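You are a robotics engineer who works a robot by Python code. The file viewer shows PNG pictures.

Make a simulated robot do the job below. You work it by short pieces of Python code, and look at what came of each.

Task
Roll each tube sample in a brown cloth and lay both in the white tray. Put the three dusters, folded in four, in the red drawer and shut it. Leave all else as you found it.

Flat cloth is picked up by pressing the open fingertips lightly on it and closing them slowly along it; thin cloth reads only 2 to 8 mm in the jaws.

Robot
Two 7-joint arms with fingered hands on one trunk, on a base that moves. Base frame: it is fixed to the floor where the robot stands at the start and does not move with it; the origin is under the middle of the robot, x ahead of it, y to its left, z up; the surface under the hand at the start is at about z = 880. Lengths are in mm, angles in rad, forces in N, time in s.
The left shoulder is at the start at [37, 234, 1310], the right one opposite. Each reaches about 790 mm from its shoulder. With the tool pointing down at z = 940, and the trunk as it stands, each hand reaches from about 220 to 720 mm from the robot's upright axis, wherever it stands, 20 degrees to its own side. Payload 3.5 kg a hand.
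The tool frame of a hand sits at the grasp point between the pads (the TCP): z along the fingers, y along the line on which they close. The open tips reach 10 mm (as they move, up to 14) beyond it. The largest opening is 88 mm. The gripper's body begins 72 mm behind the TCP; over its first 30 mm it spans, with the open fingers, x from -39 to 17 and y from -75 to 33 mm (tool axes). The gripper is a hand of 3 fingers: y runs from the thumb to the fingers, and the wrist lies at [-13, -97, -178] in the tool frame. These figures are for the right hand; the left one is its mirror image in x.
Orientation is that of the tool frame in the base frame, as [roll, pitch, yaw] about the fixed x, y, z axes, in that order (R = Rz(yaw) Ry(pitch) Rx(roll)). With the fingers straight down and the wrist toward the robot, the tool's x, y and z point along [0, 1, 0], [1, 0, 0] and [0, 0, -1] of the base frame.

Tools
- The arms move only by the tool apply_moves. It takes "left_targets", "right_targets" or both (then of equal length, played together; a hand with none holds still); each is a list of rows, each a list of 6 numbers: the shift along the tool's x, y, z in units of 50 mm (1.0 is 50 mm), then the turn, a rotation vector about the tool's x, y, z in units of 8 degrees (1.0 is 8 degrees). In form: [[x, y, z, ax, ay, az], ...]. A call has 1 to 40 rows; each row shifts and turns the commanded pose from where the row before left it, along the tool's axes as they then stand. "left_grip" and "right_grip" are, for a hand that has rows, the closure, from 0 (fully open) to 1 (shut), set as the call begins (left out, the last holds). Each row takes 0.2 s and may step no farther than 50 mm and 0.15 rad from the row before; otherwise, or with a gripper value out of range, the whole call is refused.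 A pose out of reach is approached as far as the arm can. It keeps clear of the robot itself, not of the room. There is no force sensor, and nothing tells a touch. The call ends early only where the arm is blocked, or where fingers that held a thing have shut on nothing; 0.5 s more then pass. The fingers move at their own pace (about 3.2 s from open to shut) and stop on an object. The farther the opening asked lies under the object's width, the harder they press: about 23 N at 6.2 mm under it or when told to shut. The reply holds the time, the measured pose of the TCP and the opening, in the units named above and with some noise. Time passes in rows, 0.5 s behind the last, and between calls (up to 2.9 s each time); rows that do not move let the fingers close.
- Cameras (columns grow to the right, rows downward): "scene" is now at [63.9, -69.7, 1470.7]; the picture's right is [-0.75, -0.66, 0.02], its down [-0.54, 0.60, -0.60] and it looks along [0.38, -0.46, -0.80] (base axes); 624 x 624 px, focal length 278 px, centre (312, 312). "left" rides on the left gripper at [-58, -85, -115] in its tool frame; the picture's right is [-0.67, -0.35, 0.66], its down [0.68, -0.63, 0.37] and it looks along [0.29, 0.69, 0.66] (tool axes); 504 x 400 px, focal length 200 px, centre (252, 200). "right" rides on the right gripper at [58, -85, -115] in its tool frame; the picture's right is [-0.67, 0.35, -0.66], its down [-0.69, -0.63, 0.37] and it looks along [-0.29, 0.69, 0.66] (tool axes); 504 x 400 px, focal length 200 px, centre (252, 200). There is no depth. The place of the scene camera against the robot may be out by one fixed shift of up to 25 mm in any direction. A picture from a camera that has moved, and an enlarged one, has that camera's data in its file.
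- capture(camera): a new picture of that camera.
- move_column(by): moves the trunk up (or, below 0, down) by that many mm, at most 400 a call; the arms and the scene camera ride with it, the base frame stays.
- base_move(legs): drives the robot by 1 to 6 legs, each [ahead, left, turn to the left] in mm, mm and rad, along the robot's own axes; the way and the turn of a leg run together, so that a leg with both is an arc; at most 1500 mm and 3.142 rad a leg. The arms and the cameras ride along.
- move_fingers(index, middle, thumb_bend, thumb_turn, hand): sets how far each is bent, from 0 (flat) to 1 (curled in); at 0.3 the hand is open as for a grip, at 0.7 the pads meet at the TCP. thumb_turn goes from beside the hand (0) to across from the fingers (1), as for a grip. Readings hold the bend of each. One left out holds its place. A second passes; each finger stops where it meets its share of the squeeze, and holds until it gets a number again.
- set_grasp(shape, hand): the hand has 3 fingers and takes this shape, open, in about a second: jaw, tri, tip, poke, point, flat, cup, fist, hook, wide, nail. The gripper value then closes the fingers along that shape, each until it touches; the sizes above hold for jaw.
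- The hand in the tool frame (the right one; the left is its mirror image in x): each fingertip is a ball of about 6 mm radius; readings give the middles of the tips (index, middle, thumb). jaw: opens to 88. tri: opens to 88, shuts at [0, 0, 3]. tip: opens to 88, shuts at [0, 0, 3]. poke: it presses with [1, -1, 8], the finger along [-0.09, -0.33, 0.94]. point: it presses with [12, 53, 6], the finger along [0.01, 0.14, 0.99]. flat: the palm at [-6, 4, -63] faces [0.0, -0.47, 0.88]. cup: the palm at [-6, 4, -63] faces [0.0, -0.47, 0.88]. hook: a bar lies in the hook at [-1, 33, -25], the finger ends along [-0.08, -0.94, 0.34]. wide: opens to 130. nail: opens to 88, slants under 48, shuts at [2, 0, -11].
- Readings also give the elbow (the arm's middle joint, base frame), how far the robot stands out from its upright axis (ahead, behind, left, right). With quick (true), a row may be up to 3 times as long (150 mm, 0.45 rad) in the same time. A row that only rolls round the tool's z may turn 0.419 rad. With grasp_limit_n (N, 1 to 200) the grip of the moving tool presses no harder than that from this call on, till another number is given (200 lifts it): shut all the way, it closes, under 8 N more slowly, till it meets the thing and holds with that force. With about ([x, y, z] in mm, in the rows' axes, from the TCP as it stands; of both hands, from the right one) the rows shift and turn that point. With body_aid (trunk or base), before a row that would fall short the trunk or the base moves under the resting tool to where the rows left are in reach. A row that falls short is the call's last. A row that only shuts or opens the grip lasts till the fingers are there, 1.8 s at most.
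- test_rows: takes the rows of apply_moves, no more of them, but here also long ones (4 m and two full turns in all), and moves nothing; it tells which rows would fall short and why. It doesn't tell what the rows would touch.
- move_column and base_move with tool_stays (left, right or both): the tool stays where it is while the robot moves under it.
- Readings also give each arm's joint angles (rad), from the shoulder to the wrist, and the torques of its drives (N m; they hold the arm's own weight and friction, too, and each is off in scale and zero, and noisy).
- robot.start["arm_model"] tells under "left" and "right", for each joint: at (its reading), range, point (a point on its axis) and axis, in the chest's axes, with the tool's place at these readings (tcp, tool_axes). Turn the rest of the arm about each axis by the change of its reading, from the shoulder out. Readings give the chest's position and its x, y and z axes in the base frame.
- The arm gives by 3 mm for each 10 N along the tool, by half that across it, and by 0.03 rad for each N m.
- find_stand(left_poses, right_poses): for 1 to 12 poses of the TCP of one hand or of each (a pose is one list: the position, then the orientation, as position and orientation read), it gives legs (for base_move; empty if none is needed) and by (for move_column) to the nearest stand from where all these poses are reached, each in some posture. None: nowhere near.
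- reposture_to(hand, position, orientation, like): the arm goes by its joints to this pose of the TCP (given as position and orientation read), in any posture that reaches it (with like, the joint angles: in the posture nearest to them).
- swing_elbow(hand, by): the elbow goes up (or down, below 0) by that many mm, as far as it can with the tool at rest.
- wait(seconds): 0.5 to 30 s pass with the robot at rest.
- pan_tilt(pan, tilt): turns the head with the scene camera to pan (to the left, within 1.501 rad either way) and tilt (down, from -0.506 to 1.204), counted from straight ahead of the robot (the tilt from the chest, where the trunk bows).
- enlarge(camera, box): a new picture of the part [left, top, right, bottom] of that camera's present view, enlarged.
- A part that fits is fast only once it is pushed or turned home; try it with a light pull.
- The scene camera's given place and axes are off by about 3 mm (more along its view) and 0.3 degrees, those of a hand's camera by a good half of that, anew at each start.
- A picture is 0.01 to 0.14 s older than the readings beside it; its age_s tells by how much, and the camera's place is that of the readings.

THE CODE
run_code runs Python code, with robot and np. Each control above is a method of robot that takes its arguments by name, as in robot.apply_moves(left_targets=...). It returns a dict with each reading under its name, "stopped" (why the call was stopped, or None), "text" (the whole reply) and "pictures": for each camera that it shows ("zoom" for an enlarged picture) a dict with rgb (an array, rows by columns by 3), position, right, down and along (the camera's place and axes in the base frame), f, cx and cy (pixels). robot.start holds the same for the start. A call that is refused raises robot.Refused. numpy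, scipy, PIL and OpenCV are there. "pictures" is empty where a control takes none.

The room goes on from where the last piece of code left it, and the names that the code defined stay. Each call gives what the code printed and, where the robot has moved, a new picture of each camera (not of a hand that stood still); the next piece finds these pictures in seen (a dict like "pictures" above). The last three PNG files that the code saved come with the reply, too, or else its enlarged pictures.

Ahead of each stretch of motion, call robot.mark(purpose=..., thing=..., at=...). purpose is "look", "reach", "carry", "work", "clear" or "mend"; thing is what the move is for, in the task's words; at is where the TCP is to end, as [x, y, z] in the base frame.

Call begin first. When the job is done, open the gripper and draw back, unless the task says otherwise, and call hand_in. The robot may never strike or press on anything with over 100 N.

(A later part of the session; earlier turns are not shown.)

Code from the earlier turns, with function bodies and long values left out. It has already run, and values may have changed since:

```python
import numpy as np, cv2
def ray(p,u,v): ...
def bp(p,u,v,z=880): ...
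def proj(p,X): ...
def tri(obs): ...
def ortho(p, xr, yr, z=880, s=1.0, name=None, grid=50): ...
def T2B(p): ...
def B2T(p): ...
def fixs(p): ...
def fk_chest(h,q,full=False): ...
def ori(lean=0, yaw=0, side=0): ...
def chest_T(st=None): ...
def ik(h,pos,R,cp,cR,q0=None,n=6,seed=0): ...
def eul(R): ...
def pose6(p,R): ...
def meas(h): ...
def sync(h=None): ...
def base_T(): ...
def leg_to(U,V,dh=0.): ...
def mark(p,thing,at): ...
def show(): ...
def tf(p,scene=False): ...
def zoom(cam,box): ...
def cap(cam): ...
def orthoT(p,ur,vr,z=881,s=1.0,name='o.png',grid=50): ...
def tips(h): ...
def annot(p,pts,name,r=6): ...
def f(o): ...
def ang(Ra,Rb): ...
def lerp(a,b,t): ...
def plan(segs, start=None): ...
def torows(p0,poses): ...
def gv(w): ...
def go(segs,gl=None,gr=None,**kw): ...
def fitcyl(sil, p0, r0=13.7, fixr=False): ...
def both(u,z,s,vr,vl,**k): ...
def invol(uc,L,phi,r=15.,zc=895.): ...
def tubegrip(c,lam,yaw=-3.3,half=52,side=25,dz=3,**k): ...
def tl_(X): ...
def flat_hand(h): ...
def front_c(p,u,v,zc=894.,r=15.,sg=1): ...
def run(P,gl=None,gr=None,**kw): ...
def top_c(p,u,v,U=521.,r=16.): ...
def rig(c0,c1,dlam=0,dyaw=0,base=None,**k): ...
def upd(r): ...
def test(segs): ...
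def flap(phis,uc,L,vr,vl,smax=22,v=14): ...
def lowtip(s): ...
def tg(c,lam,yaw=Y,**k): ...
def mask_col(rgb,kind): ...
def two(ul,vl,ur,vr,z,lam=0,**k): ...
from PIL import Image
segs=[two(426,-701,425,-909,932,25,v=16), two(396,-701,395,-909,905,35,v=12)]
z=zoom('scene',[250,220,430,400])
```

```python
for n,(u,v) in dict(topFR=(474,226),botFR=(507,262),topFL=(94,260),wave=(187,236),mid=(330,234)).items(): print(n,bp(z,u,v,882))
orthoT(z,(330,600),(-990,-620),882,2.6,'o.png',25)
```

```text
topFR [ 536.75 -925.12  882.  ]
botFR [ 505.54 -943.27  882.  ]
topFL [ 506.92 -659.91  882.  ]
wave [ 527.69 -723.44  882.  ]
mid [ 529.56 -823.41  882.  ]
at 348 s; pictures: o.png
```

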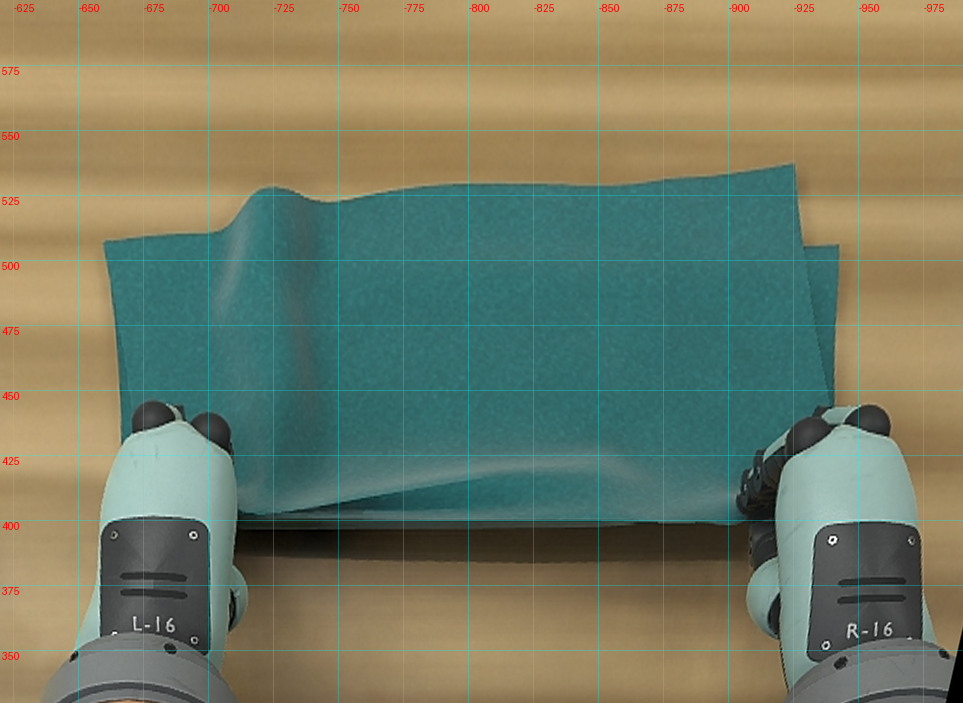

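```python
mark('clear','teal duster',(430,-760,985))
go([two(396,-701,395,-909,905,35,n=5)],gl=gv(32),gr=gv(32))
go([two(368,-701,367,-909,913,35,v=12), two(376,-690,375,-912,950,25,v=25), dict(L=((440,-600,985),ori(10,0)),R=((430,-935,985),ori(10,0)),v=35)])
show()
z=zoom('scene',[250,220,430,400]);orthoT(z,(330,600),(-990,-620),882,2.6,'o.png',25)
zp=zoom('scene',[150,175,254,279]);Image.fromarray(zp['rgb']).resize((1000,1000),Image.LANCZOS).save('z.png')
```

```text
left at [ 395.55 -699.61  905.1 ] err [-0.45  1.39  0.1 ] aerr 0.003 w 31.9 rows 5
right at [ 393.69 -908.22  905.6 ] err [-1.31  0.78  0.6 ] aerr 0.002 w 33.1 rows 5
left at [ 440.25 -598.91  984.4 ] err [ 0.25  1.09 -0.6 ] aerr 0.006 w 31.9 rows 9
right at [ 429.56 -933.44  985.8 ] err [-0.44  1.56  0.8 ] aerr 0.003 w 33.1 rows 9
base [   3.43 -746.59    0.  ] chest [ -10.43 -745.   1241.1 ] bow 3.1 t 353.1 out [490.0, 260.0, 450.0, 390.0]
left [ 440.25 -598.91  984.4 ] z [ 0.17 -0.   -0.99] y [ 0.99 -0.    0.17] w 31.9 q [ 0.47  0.56 -0.56  2.26  0.81 -2.01  1.53] elb [ 177.74 -370.02 1011.  ]
right [ 429.56 -933.44  985.8 ] z [ 0.17  0.   -0.98] y [0.98 0.   0.17] w 33.1 q [ 0.24  0.33 -0.25  2.32  0.72 -2.    1.12] elb [  117.34 -1070.97   963.  ]
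at 353 s; pictures: scene, right, left, o.png, z.png
```

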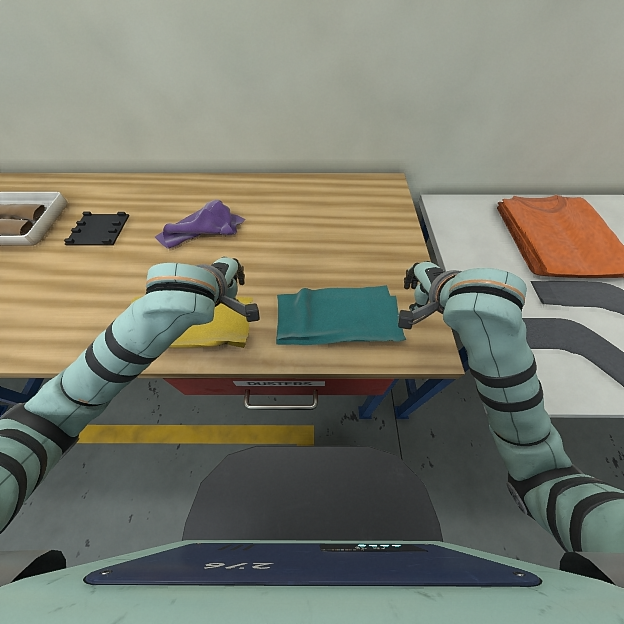

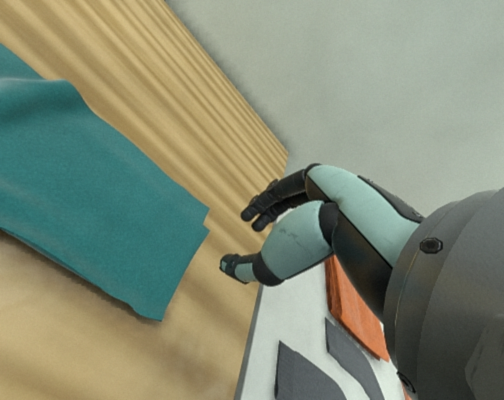

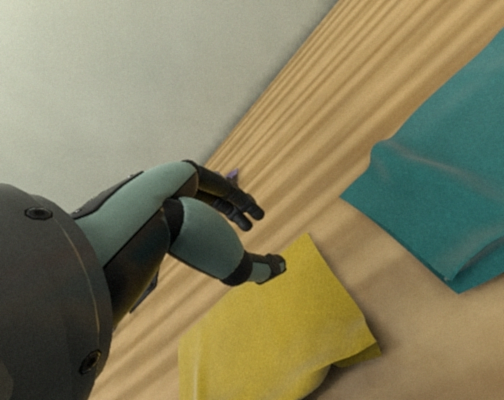

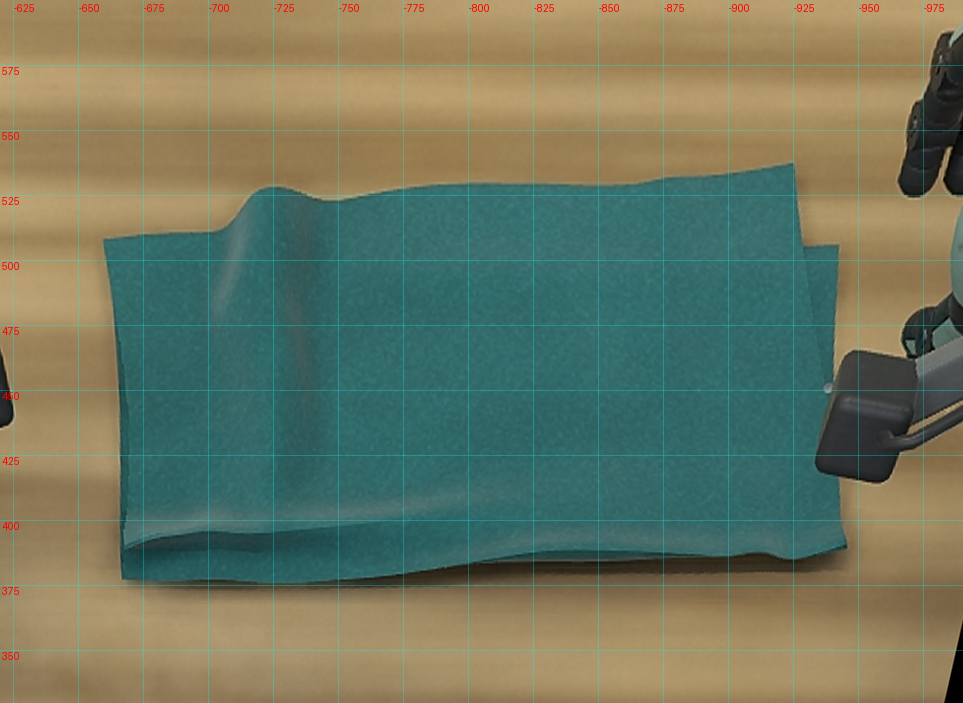

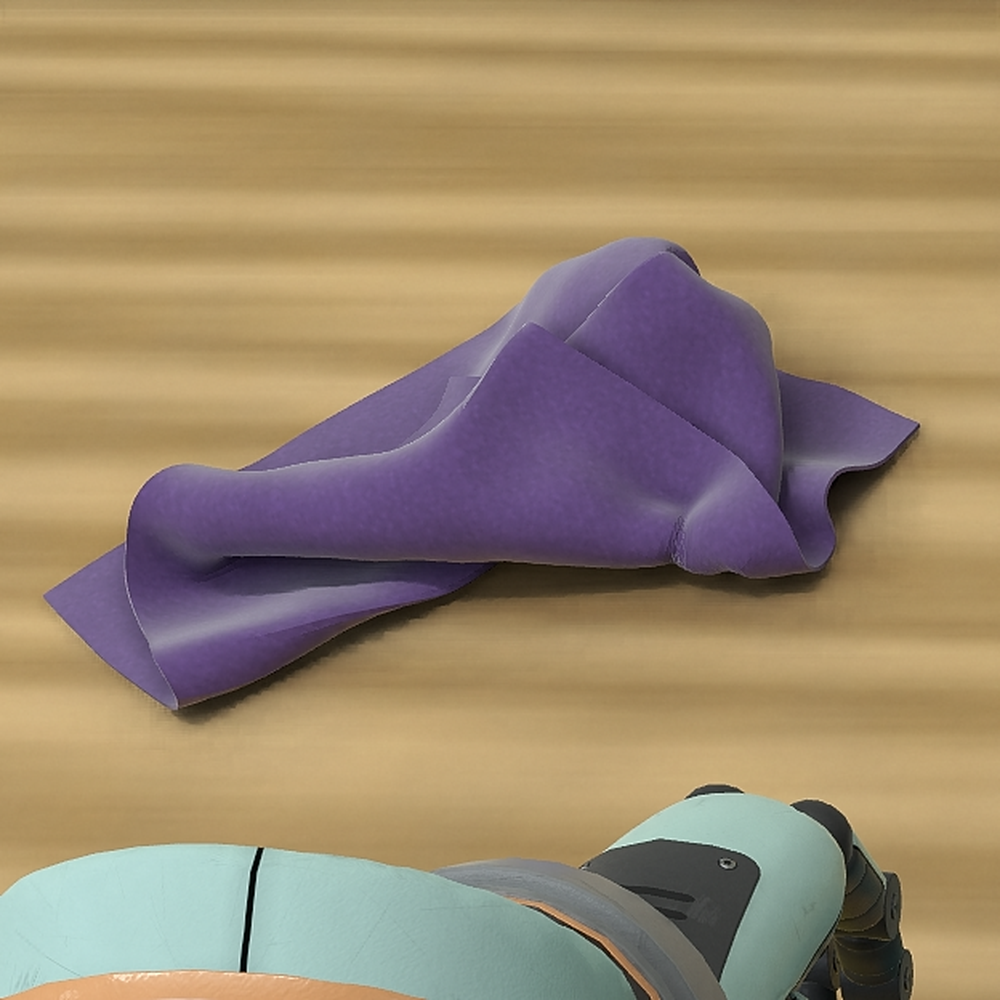

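```python
show()
zp1=zoom('scene',[150,175,254,279]); print(zp1['rgb'].shape, zp1['position'])
s=zp1['rgb'].shape[0]/1000
for n,(u,v) in dict(A=(45,597),B=(528,322),C=(920,425),foldA=(178,710),foldR=(820,570)).items(): print(n,bp(zp1,u*s,v*s,882),bp(zp1,u*s,v*s,920))
zh1=zoom('scene',[225,350,329,454]);Image.fromarray(zh1['rgb']).save('h1.png')
```

```text
base [   3.43 -746.59    0.  ] chest [ -10.43 -745.   1241.1 ] bow 3.1 t 353.1 out [490.0, 260.0, 450.0, 390.0]
left [ 440.25 -598.91  984.4 ] z [ 0.17 -0.   -0.99] y [ 0.99 -0.    0.17] w 31.9 q [ 0.47  0.56 -0.56  2.26  0.81 -2.01  1.53] elb [ 177.74 -370.02 1011.  ]
right [ 429.56 -933.44  985.8 ] z [ 0.17  0.   -0.98] y [0.98 0.   0.17] w 33.1 q [ 0.24  0.33 -0.25  2.32  0.72 -2.    1.12] elb [  117.34 -1070.97   963.  ]
(624, 624, 3) [ 117.41 -742.99 1417.96]
A [ 704.49 -307.83  882.  ] [ 662.87 -338.68  920.  ]
B [ 827.62 -420.9   882.  ] [ 777.27 -443.74  920.  ]
C [ 779.37 -549.48  882.  ] [ 732.44 -563.2   920.  ]
foldA [ 659.52 -358.59  882.  ] [ 621.09 -385.85  920.  ]
foldR [ 716.04 -528.74  882.  ] [ 673.59 -543.93  920.  ]
at 353 s; pictures: h1.png
```

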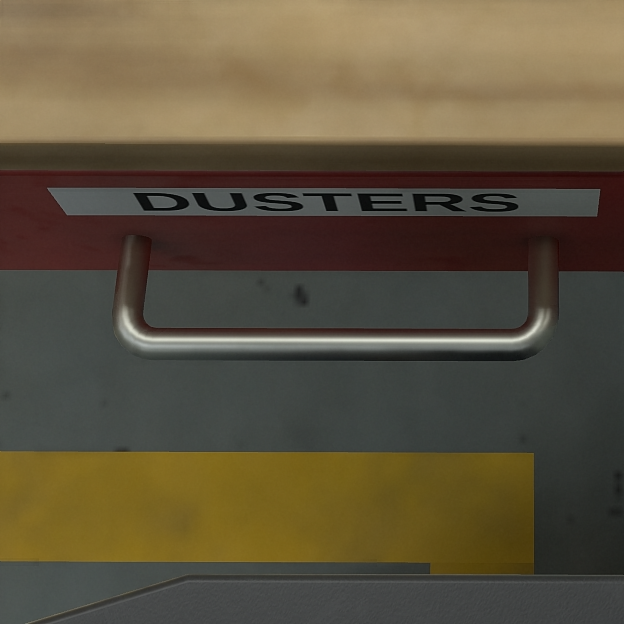

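```python
mark('reach','purple duster',(535,-450,985))
upd(robot.base_move(legs=[leg_to(95,-430)]));sync();show()
p=cap('scene')
c=proj(p,[770,-430,890]);print(c)
zp2=zoom('scene',[c[0]-60,c[1]-60,c[0]+60,c[1]+60]);Image.fromarray(zp2['rgb']).resize((1000,1000),Image.LANCZOS).save('z.png')
c=proj(p,[290,-660,790]);print(c)
zh2=zoom('scene',[c[0]-60,c[1]-60,c[0]+60,c[1]+60]);Image.fromarray(zh2['rgb']).save('h2.png')
```

```text
base [  91.15 -432.16    0.  ] chest [  78.9  -428.35 1241.1 ] bow 3.1 t 355.8 out [490.0, 260.0, 450.0, 390.0]
left [ 529.41 -281.8   984.2 ] z [ 0.17 -0.   -0.99] y [ 0.99 -0.    0.17] w 31.9 q [ 0.46  0.56 -0.56  2.26  0.81 -2.01  1.53] elb [ 266.47  -54.03 1012.  ]
right [ 519.07 -616.4   986.1 ] z [ 0.17  0.   -0.98] y [0.98 0.   0.17] w 33.1 q [ 0.24  0.33 -0.25  2.32  0.72 -2.    1.12] elb [ 207.36 -755.56  963.  ]
[313.85 241.21]
[425.07 442.02]
at 356 s; pictures: scene, right, left, z.png, h2.png
```

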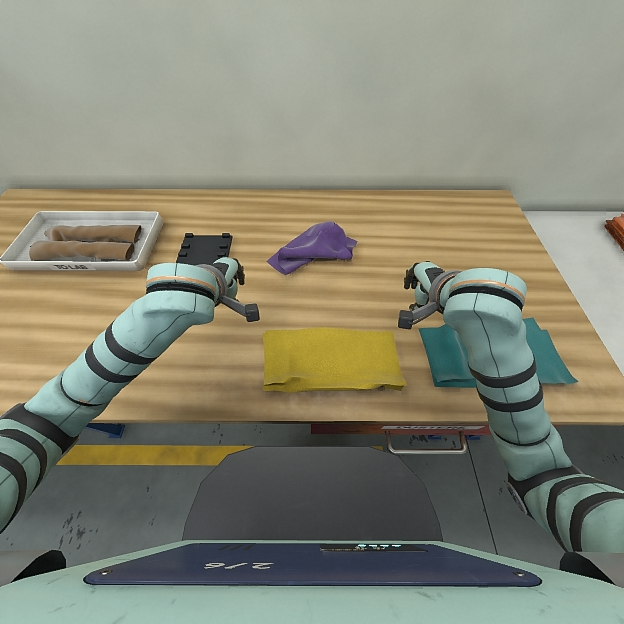

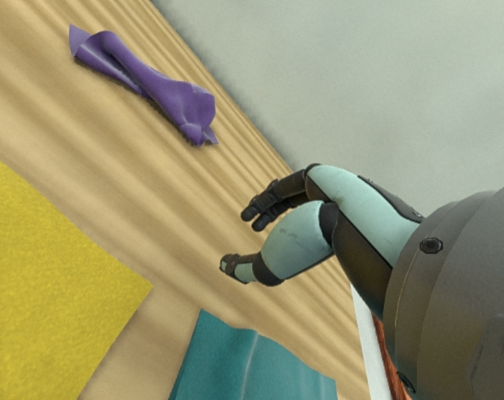

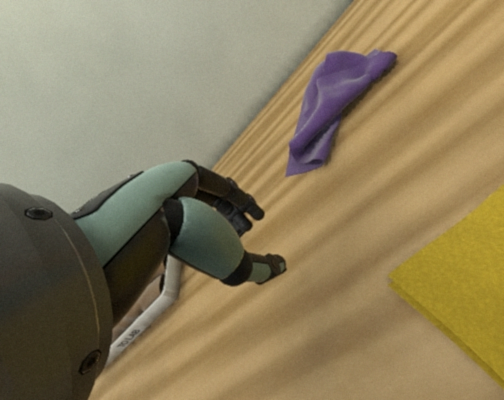

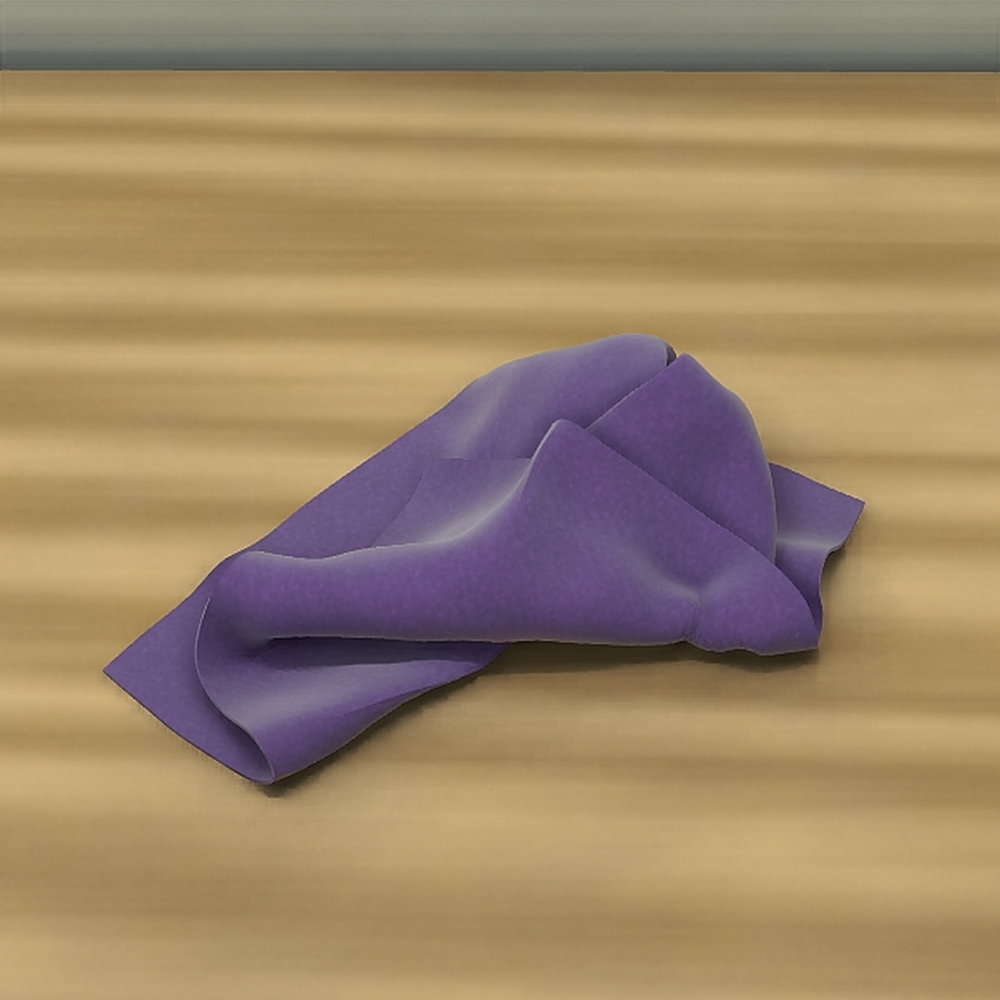

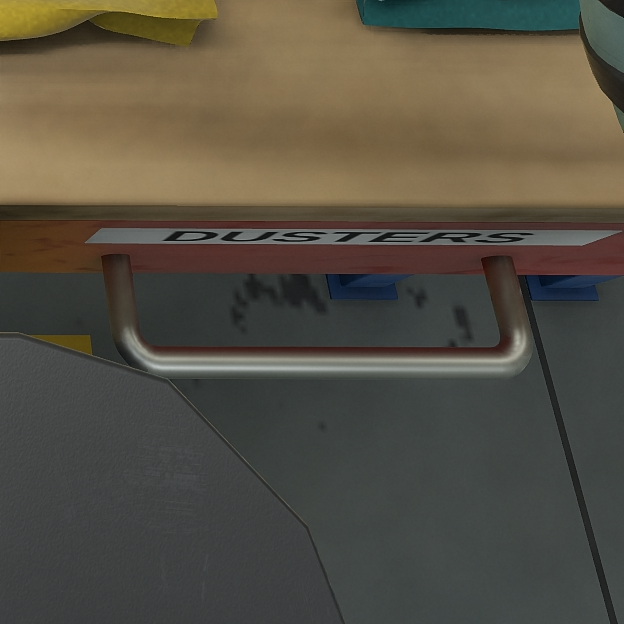

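```python
s=0.624
pts=dict(A=((45,597),(104,670)),B=((450,377),(428,458)),E=((528,322),(560,420)),C=((920,425),(865,503)),foldA=((178,710),(268,783)),P=((665,252),(683,354)),dimple=((680,545),(695,615)))
for n,(a,b) in pts.items(): print(n,tri([(zp1,a[0]*s,a[1]*s),(zp2,b[0]*s,b[1]*s)]))
print('handle L root',tri([(zh1,136,240),(zh2,116,257)]))
print('handle R root',tri([(zh1,544,243),(zh2,498,259)]))
print('label TL',tri([(zh1,48,188),(zh2,101,228)]),'BL',tri([(zh1,66,214),(zh2,86,243)]))
print('label TR',tri([(zh1,600,190),(zh2,620,231)]),'BR',tri([(zh1,598,217),(zh2,583,246)]))
zl=zoom('left',[265,35,415,185]);zr=zoom('right',[55,0,225,170])
Image.fromarray(np.hstack([np.array(Image.fromarray(a['rgb']).resize((800,800),Image.LANCZOS)) for a in (zl,zr)])).save('z.png');print(zl['rgb'].shape,zr['rgb'].shape)
orthoT(zp2,(620,920),(-600,-270),882,3,'o.png',25)
```

```text
A (array([ 704.97, -307.28,  881.24]), array([0.25, 0.25]))
B (array([ 792.07, -406.87,  888.78]), array([0.39, 0.39]))
E (array([ 765.79, -448.72,  928.08]), array([0.48, 0.48]))
C (array([ 777.48, -549.93,  883.2 ]), array([0.26, 0.26]))
foldA (array([ 655.71, -361.21,  885.62]), array([0.11, 0.11]))
P (array([ 785.28, -486.78,  937.06]), array([0.37, 0.37]))
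dimple (array([ 717.52, -490.63,  891.29]), array([1.06, 1.06]))
handle L root (array([ 314.57, -591.04,  766.28]), array([0.49, 0.49]))
handle R root (array([ 314.06, -751.45,  765.79]), array([0.19, 0.19]))
label TL (array([ 314.77, -571.17,  827.9 ]), array([0.49, 0.49])) BL (array([ 314.22, -571.29,  799.78]), array([0.48, 0.48]))
label TR (array([ 314.56, -770.95,  826.87]), array([0.58, 0.58])) BR (array([ 314.12, -771.38,  797.34]), array([0.48, 0.48]))
(400, 504, 3) (400, 504, 3)
at 356 s; pictures: z.png, o.png
```

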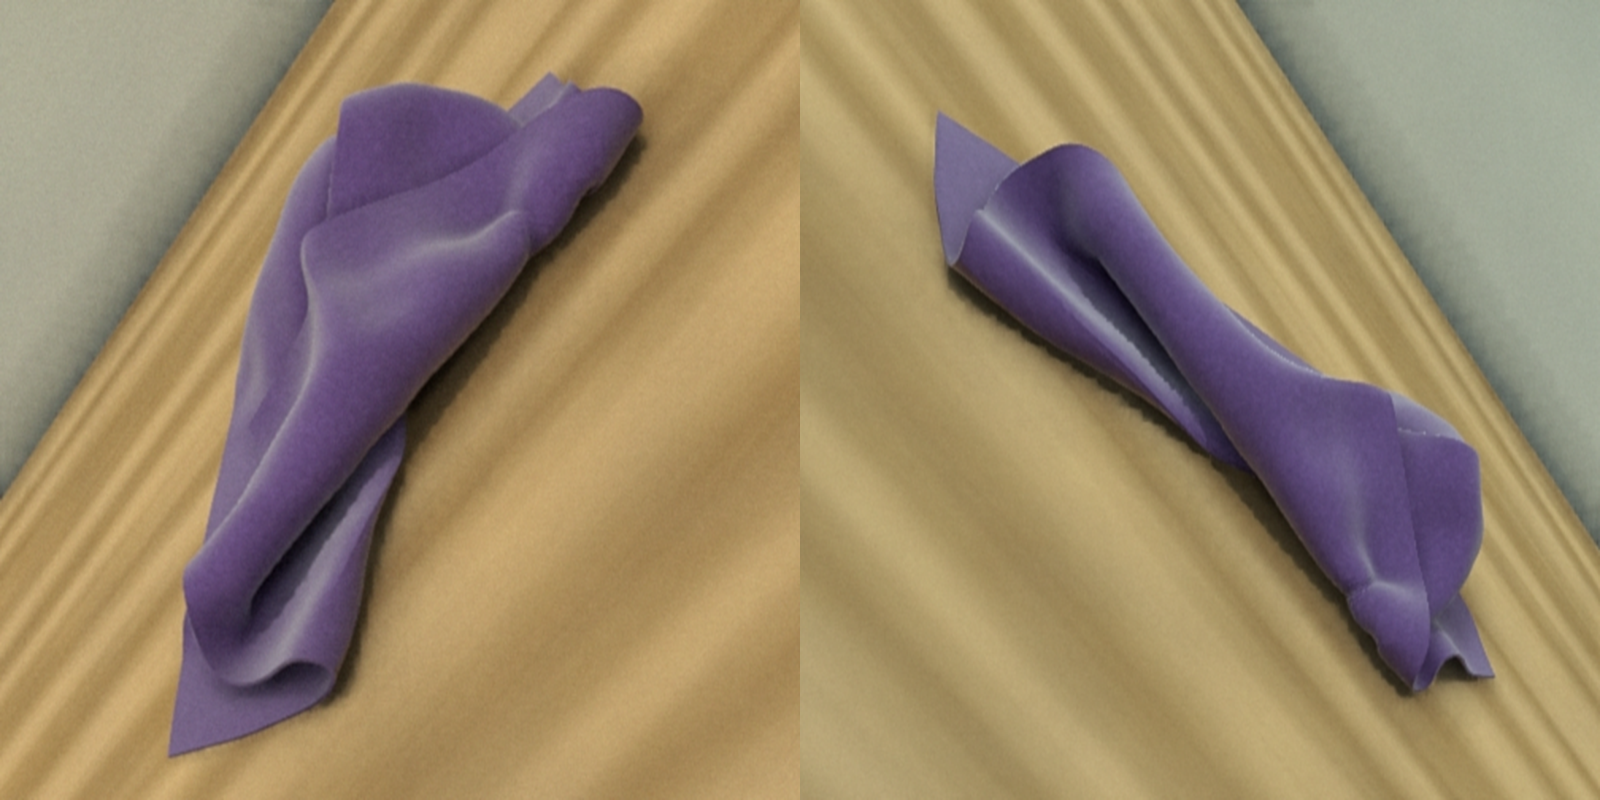

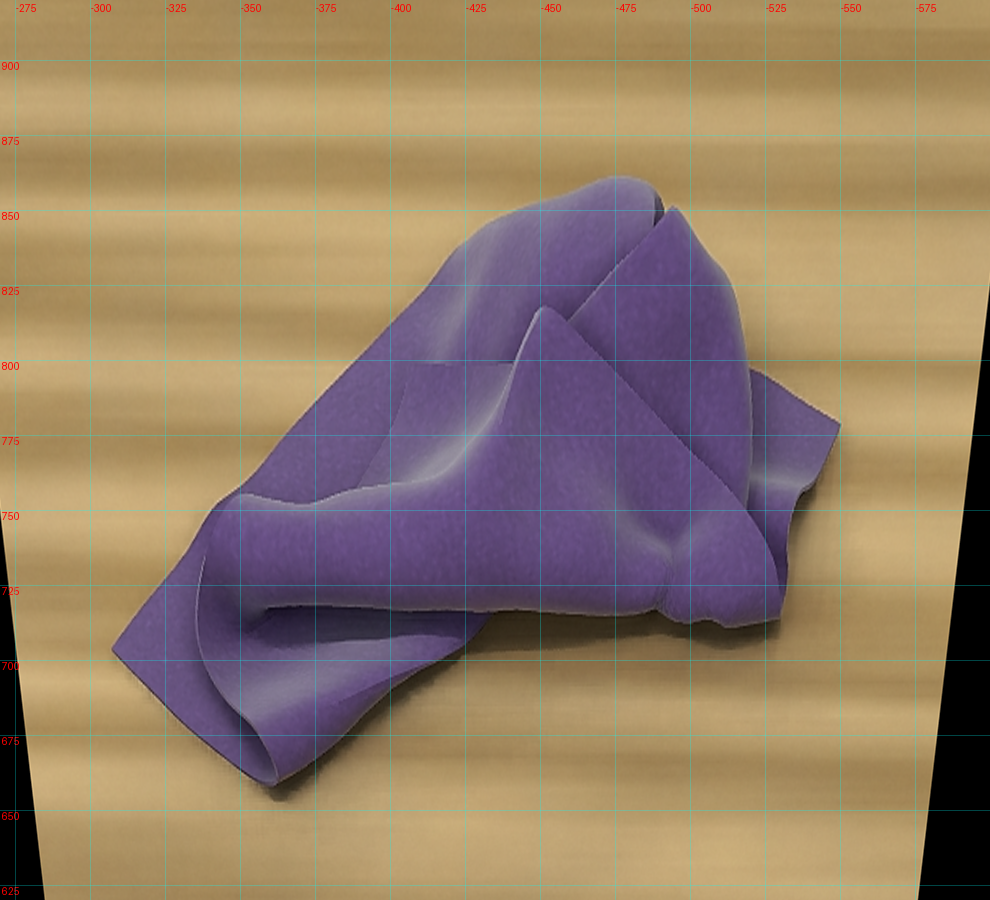

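```python
P0=np.array([785,-487,925.])
ims=[];Z={}
for cam in('scene','left','right'):
    p=cap(cam);c=proj(p,P0);w=(22 if cam=='scene' else 36);h=w if cam=='scene' else w*400/504
    Z[cam]=zoom(cam,[c[0]-w,c[1]-h,c[0]+w,c[1]+h])
    a=Z[cam]['rgb'].astype(float);a=np.clip((a/255)**0.7*300,0,255).astype(np.uint8)
    I=Image.fromarray(a);I.resize((I.width*2,I.height*2),Image.LANCZOS).save(cam+'_z.png')
```

```text
at 356 s; pictures: scene_z.png, left_z.png, right_z.png
```

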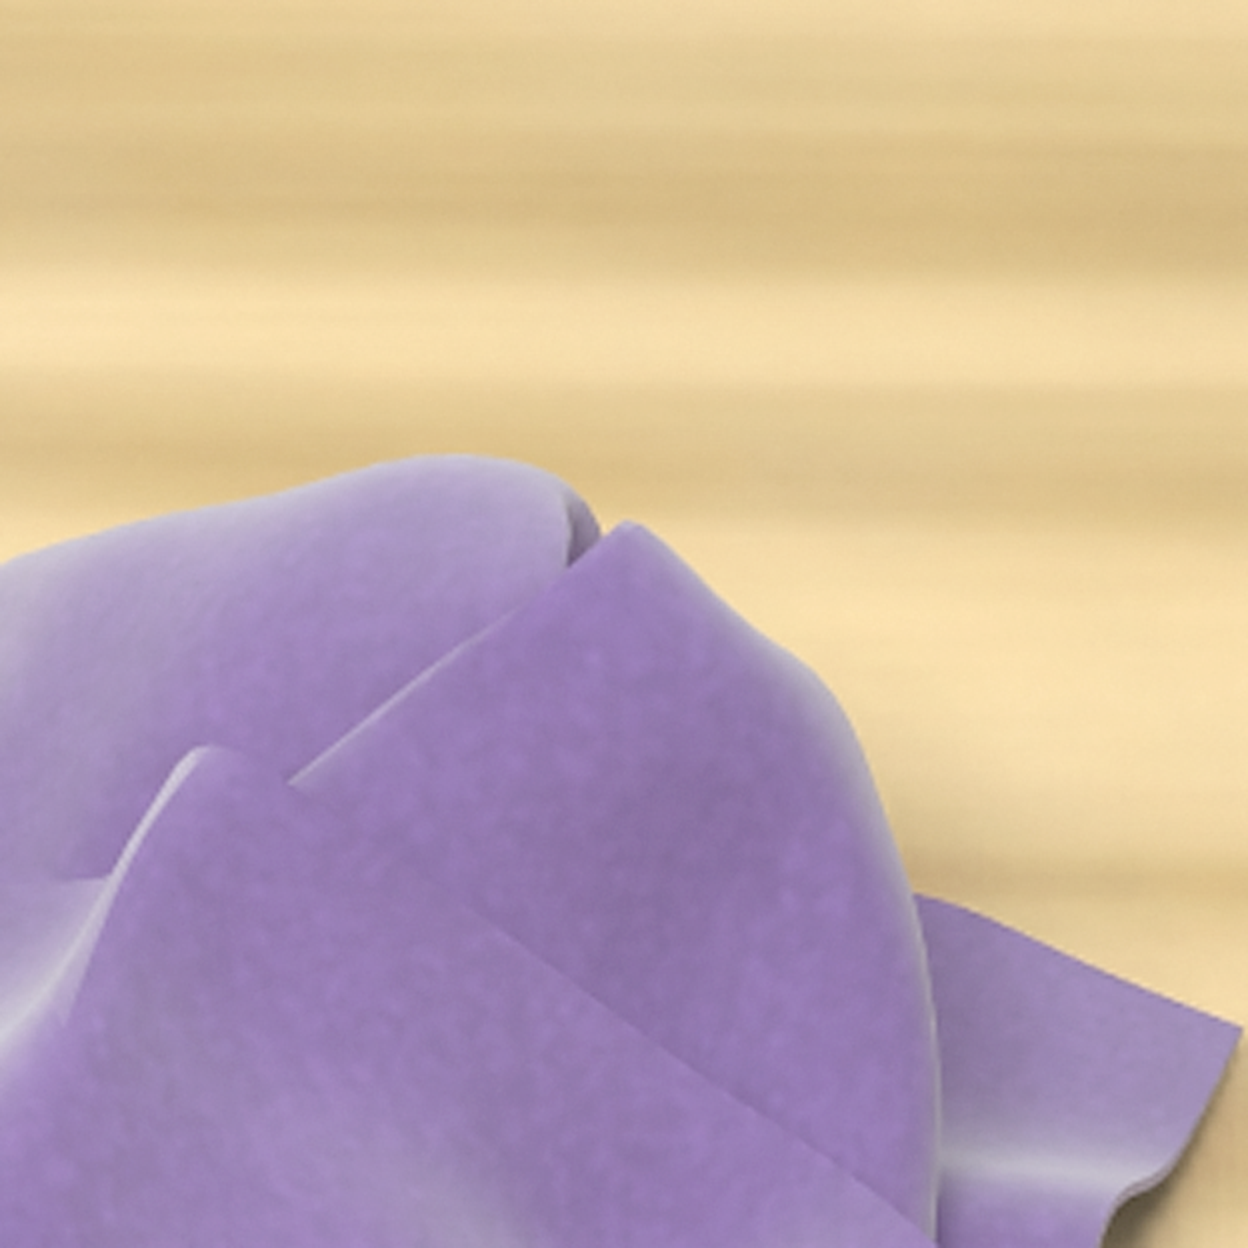

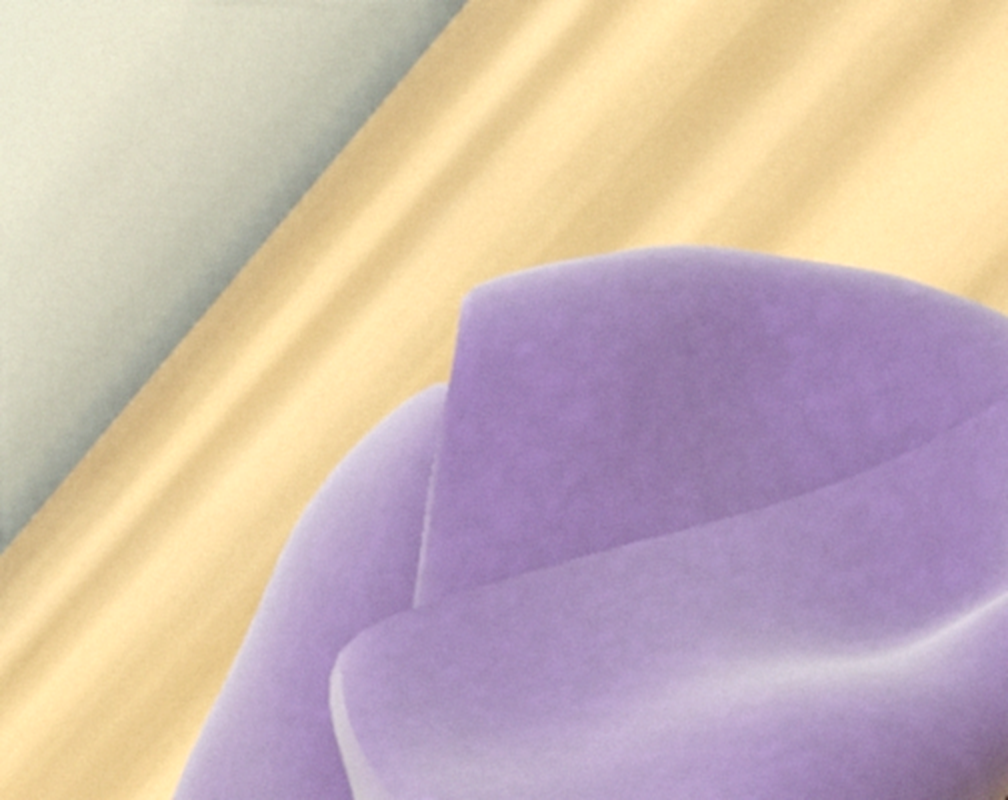

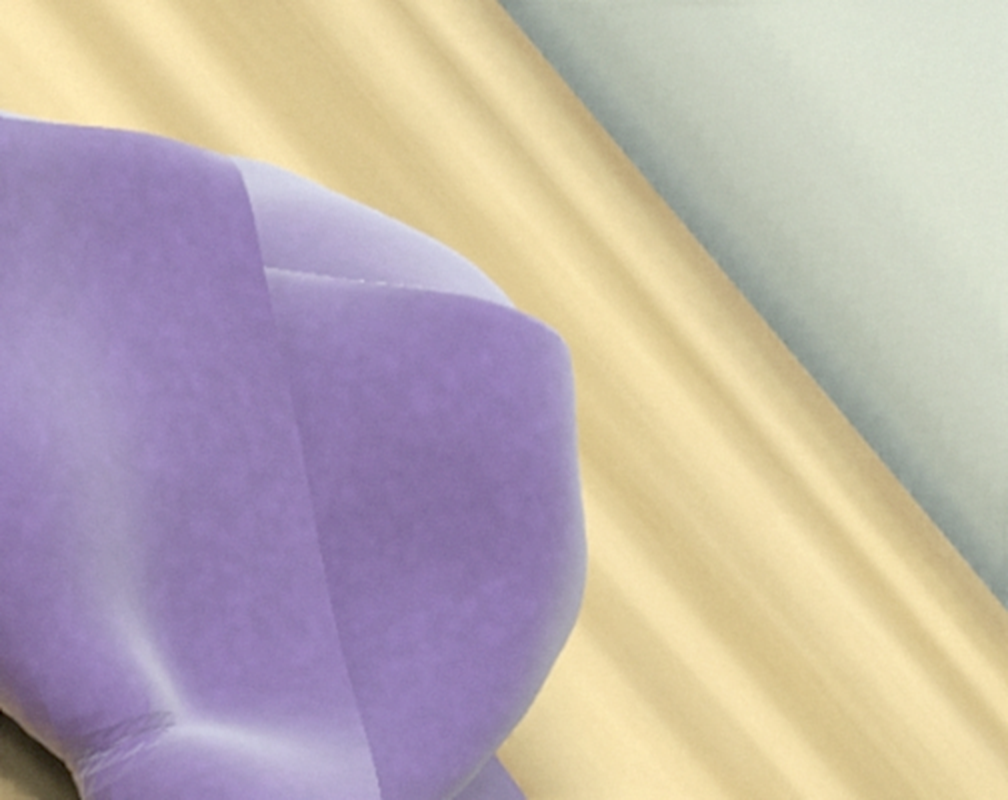

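```python
P0=np.array([700,-345,890.])
for cam in('scene','left','right'):
    p=cap(cam);c=proj(p,P0);w=(26 if cam=='scene' else 50);h=w if cam=='scene' else w*400/504
    Z[cam]=zoom(cam,[c[0]-w,c[1]-h,c[0]+w,c[1]+h])
    a=Z[cam]['rgb'].astype(float);a=np.clip((a/255)**0.7*280,0,255).astype(np.uint8)
    I=Image.fromarray(a);I.resize((I.width*2,I.height*2),Image.LANCZOS).save(cam+'_z.png')
# upper-layer edge from the two scene views by epipolar matching
def epi(pa,ca,pb,cb):
    cb=np.array(cb,float);t=np.linspace(0,len(cb)-1,200);cbi=np.c_[np.interp(t,range(len(cb)),cb[:,0]),np.interp(t,range(len(cb)),cb[:,1])]
    for a in ca:
        r=[tri([(pa,a[0],a[1]),(pb,b[0],b[1])]) for b in cbi];k=np.argmin([x[1].sum() for x in r]);print(r[k][0],r[k][1][0].round(2))
c1=np.array([(178,710),(160,672),(140,630),(128,590),(125,550),(132,505),(150,478),(180,465)])*0.624
c2=np.array([(272,780),(266,752),(245,728),(212,700),(198,668),(197,635),(208,598),(225,568),(245,552)])*0.624
epi(zp1,c1,zp2,c2)
```

```text
[ 654.48 -362.5   887.6 ] 0.45
[ 658.07 -360.88  897.64] 0.02
[ 682.39 -345.05  890.04] 0.06
[ 697.03 -338.06  891.38] 0.04
[ 704.64 -338.53  899.19] 0.02
[ 710.93 -343.41  909.72] 0.07
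[ 717.23 -348.56  913.99] 0.04
[ 727.22 -352.3   909.74] 0.31
at 356 s; pictures: scene_z.png, left_z.png, right_z.png
```

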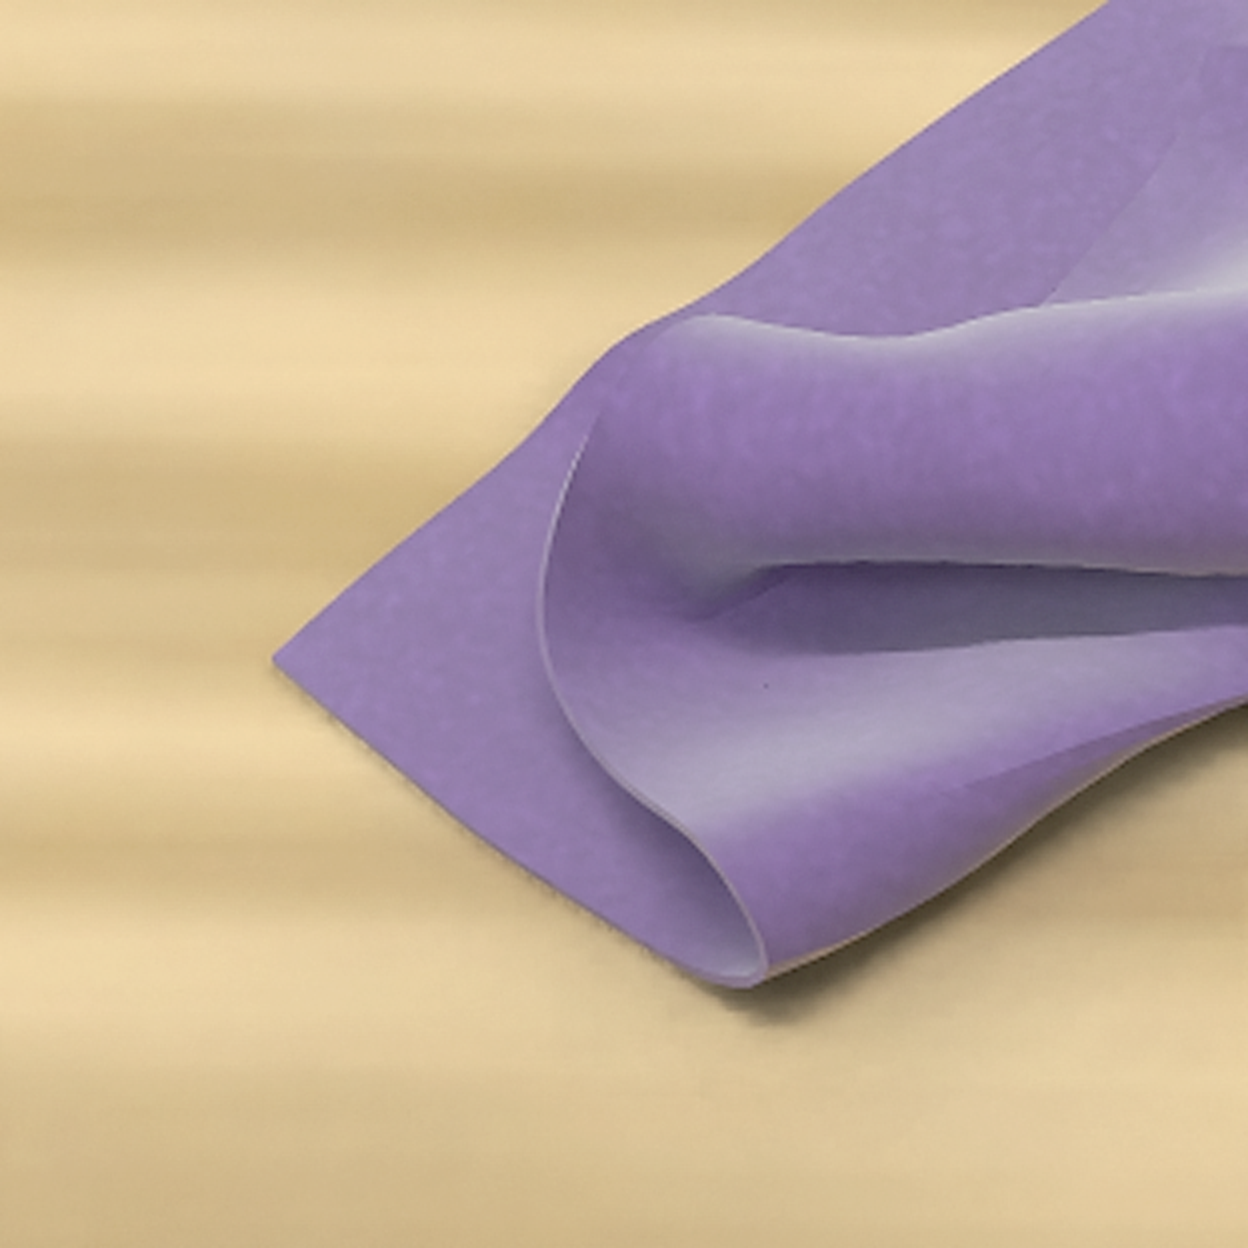

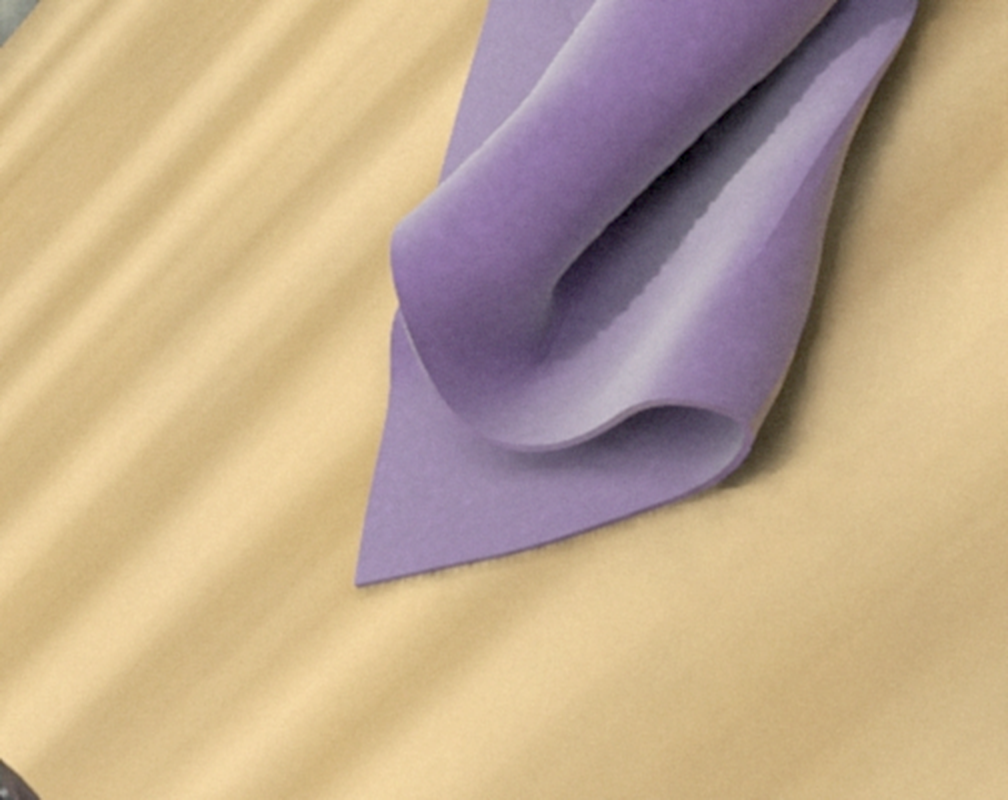

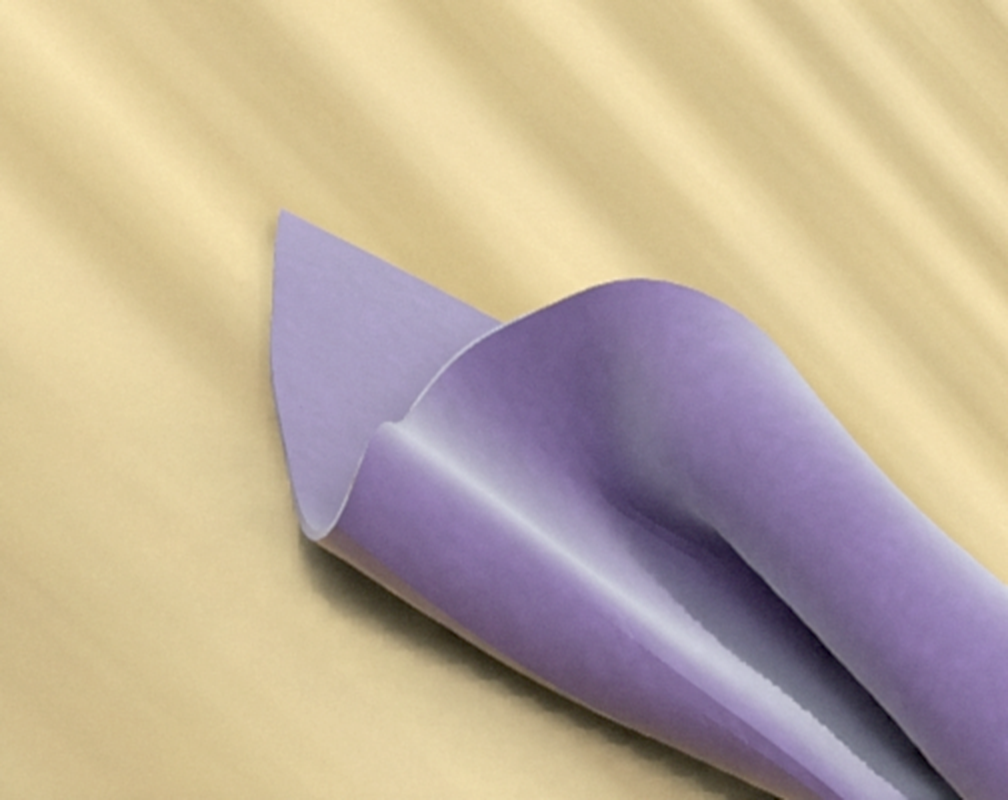

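```python
RA=ori(0.8,-15)
segs=[dict(L=((690,-322,950),ori(3,-12)),v=35),dict(L=((707.5,-328,912),RA),v=18)]
test(segs+[dict(L=((707.5,-331,888),RA)),dict(L=((690,-340,1050),ori(20,-15))),dict(L=((620,-300,1180),ori(60,-15)))])
mark('reach','purple duster',(707.5,-331,889))
go(segs,gl=gv(24))
show();T=tips('left');print(T)
zl=zoom('left',[190,170,360,305]);G=T.copy();G[:,2]=882;G[:,1]-=3
annot(zl,list(G),'z.png');Image.open('z.png').resize((1008,800),Image.LANCZOS).save('z.png')
```

```text
['every row is in reach']
left at [ 706.91 -328.82  912.6 ] err [-0.59 -0.82  0.6 ] aerr 0.003 w 23.8 rows 8
base [  91.09 -432.29    0.  ] chest [  79.67 -430.09 1241.1 ] bow 3.1 t 358.4 out [670.0, 260.0, 380.0, 390.0]
left [ 706.91 -328.82  912.6 ] z [ 0.02 -0.   -1.  ] y [ 0.97 -0.26  0.02] w 23.8 q [ 0.9   0.4  -0.66  1.23  0.89 -1.28  0.82] elb [ 373.37 -130.07 1076.  ]
right [ 519.01 -617.93  985.7 ] z [ 0.17  0.   -0.98] y [0.98 0.   0.17] w 33.1 q [ 0.24  0.33 -0.25  2.33  0.72 -2.    1.12] elb [ 206.43 -755.92  963.  ]
[[ 723.52 -338.11  910.08]
 [ 726.35 -324.78  910.09]
 [ 689.12 -325.01  911.01]]
at 358 s; pictures: scene, left, z.png
```

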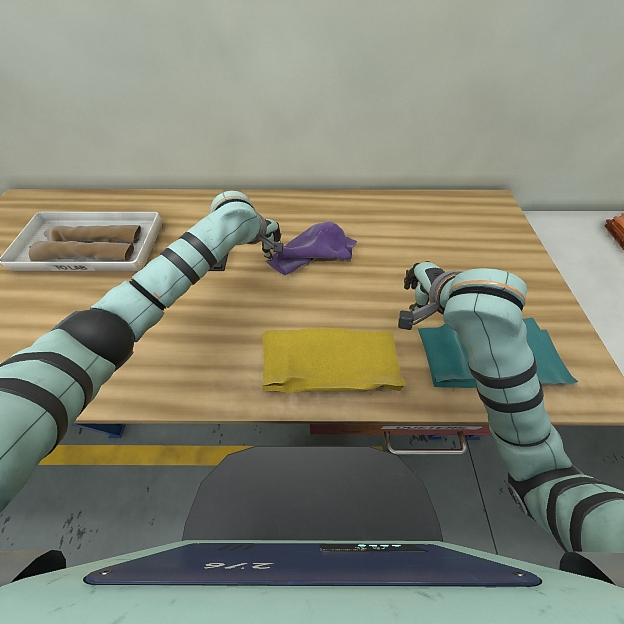

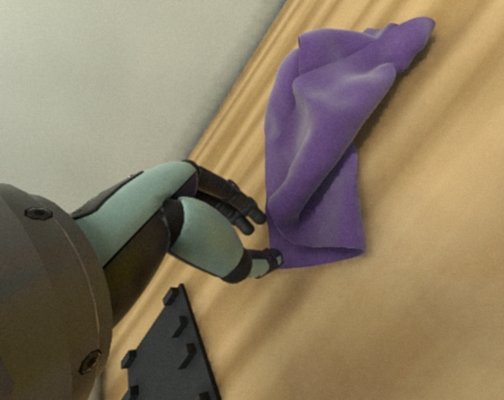

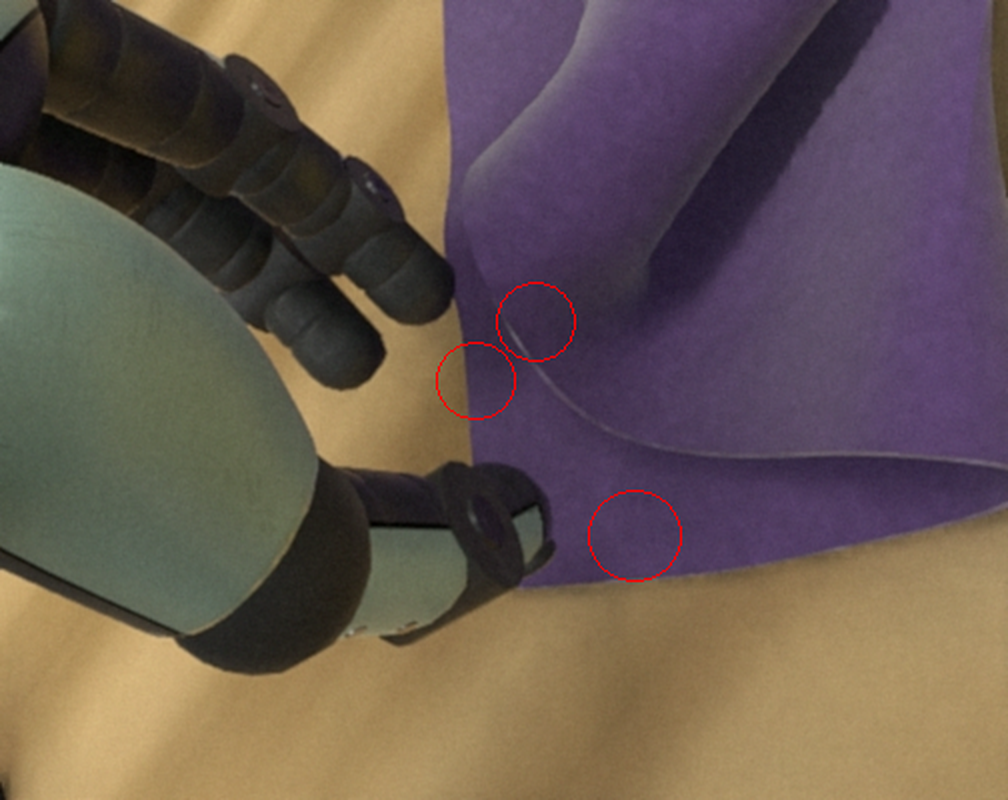

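```python
go([dict(L=((705.5,-329,896),RA),v=9),dict(L=((705.5,-330,888.3),RA),v=4)])
print(tips('left'))
zl=zoom('left',[190,170,360,305]);Image.fromarray(zl['rgb']).resize((1008,800),Image.LANCZOS).save('z.png')
```

```text
left at [ 705.2  -330.22  891.8 ] err [-0.3  -0.22  3.5 ] aerr 0.004 w 24.1 rows 4
[[ 721.81 -339.51  889.31]
 [ 724.64 -326.18  889.33]
 [ 687.4  -326.41  890.18]]
at 360 s; pictures: scene, left, z.png
```

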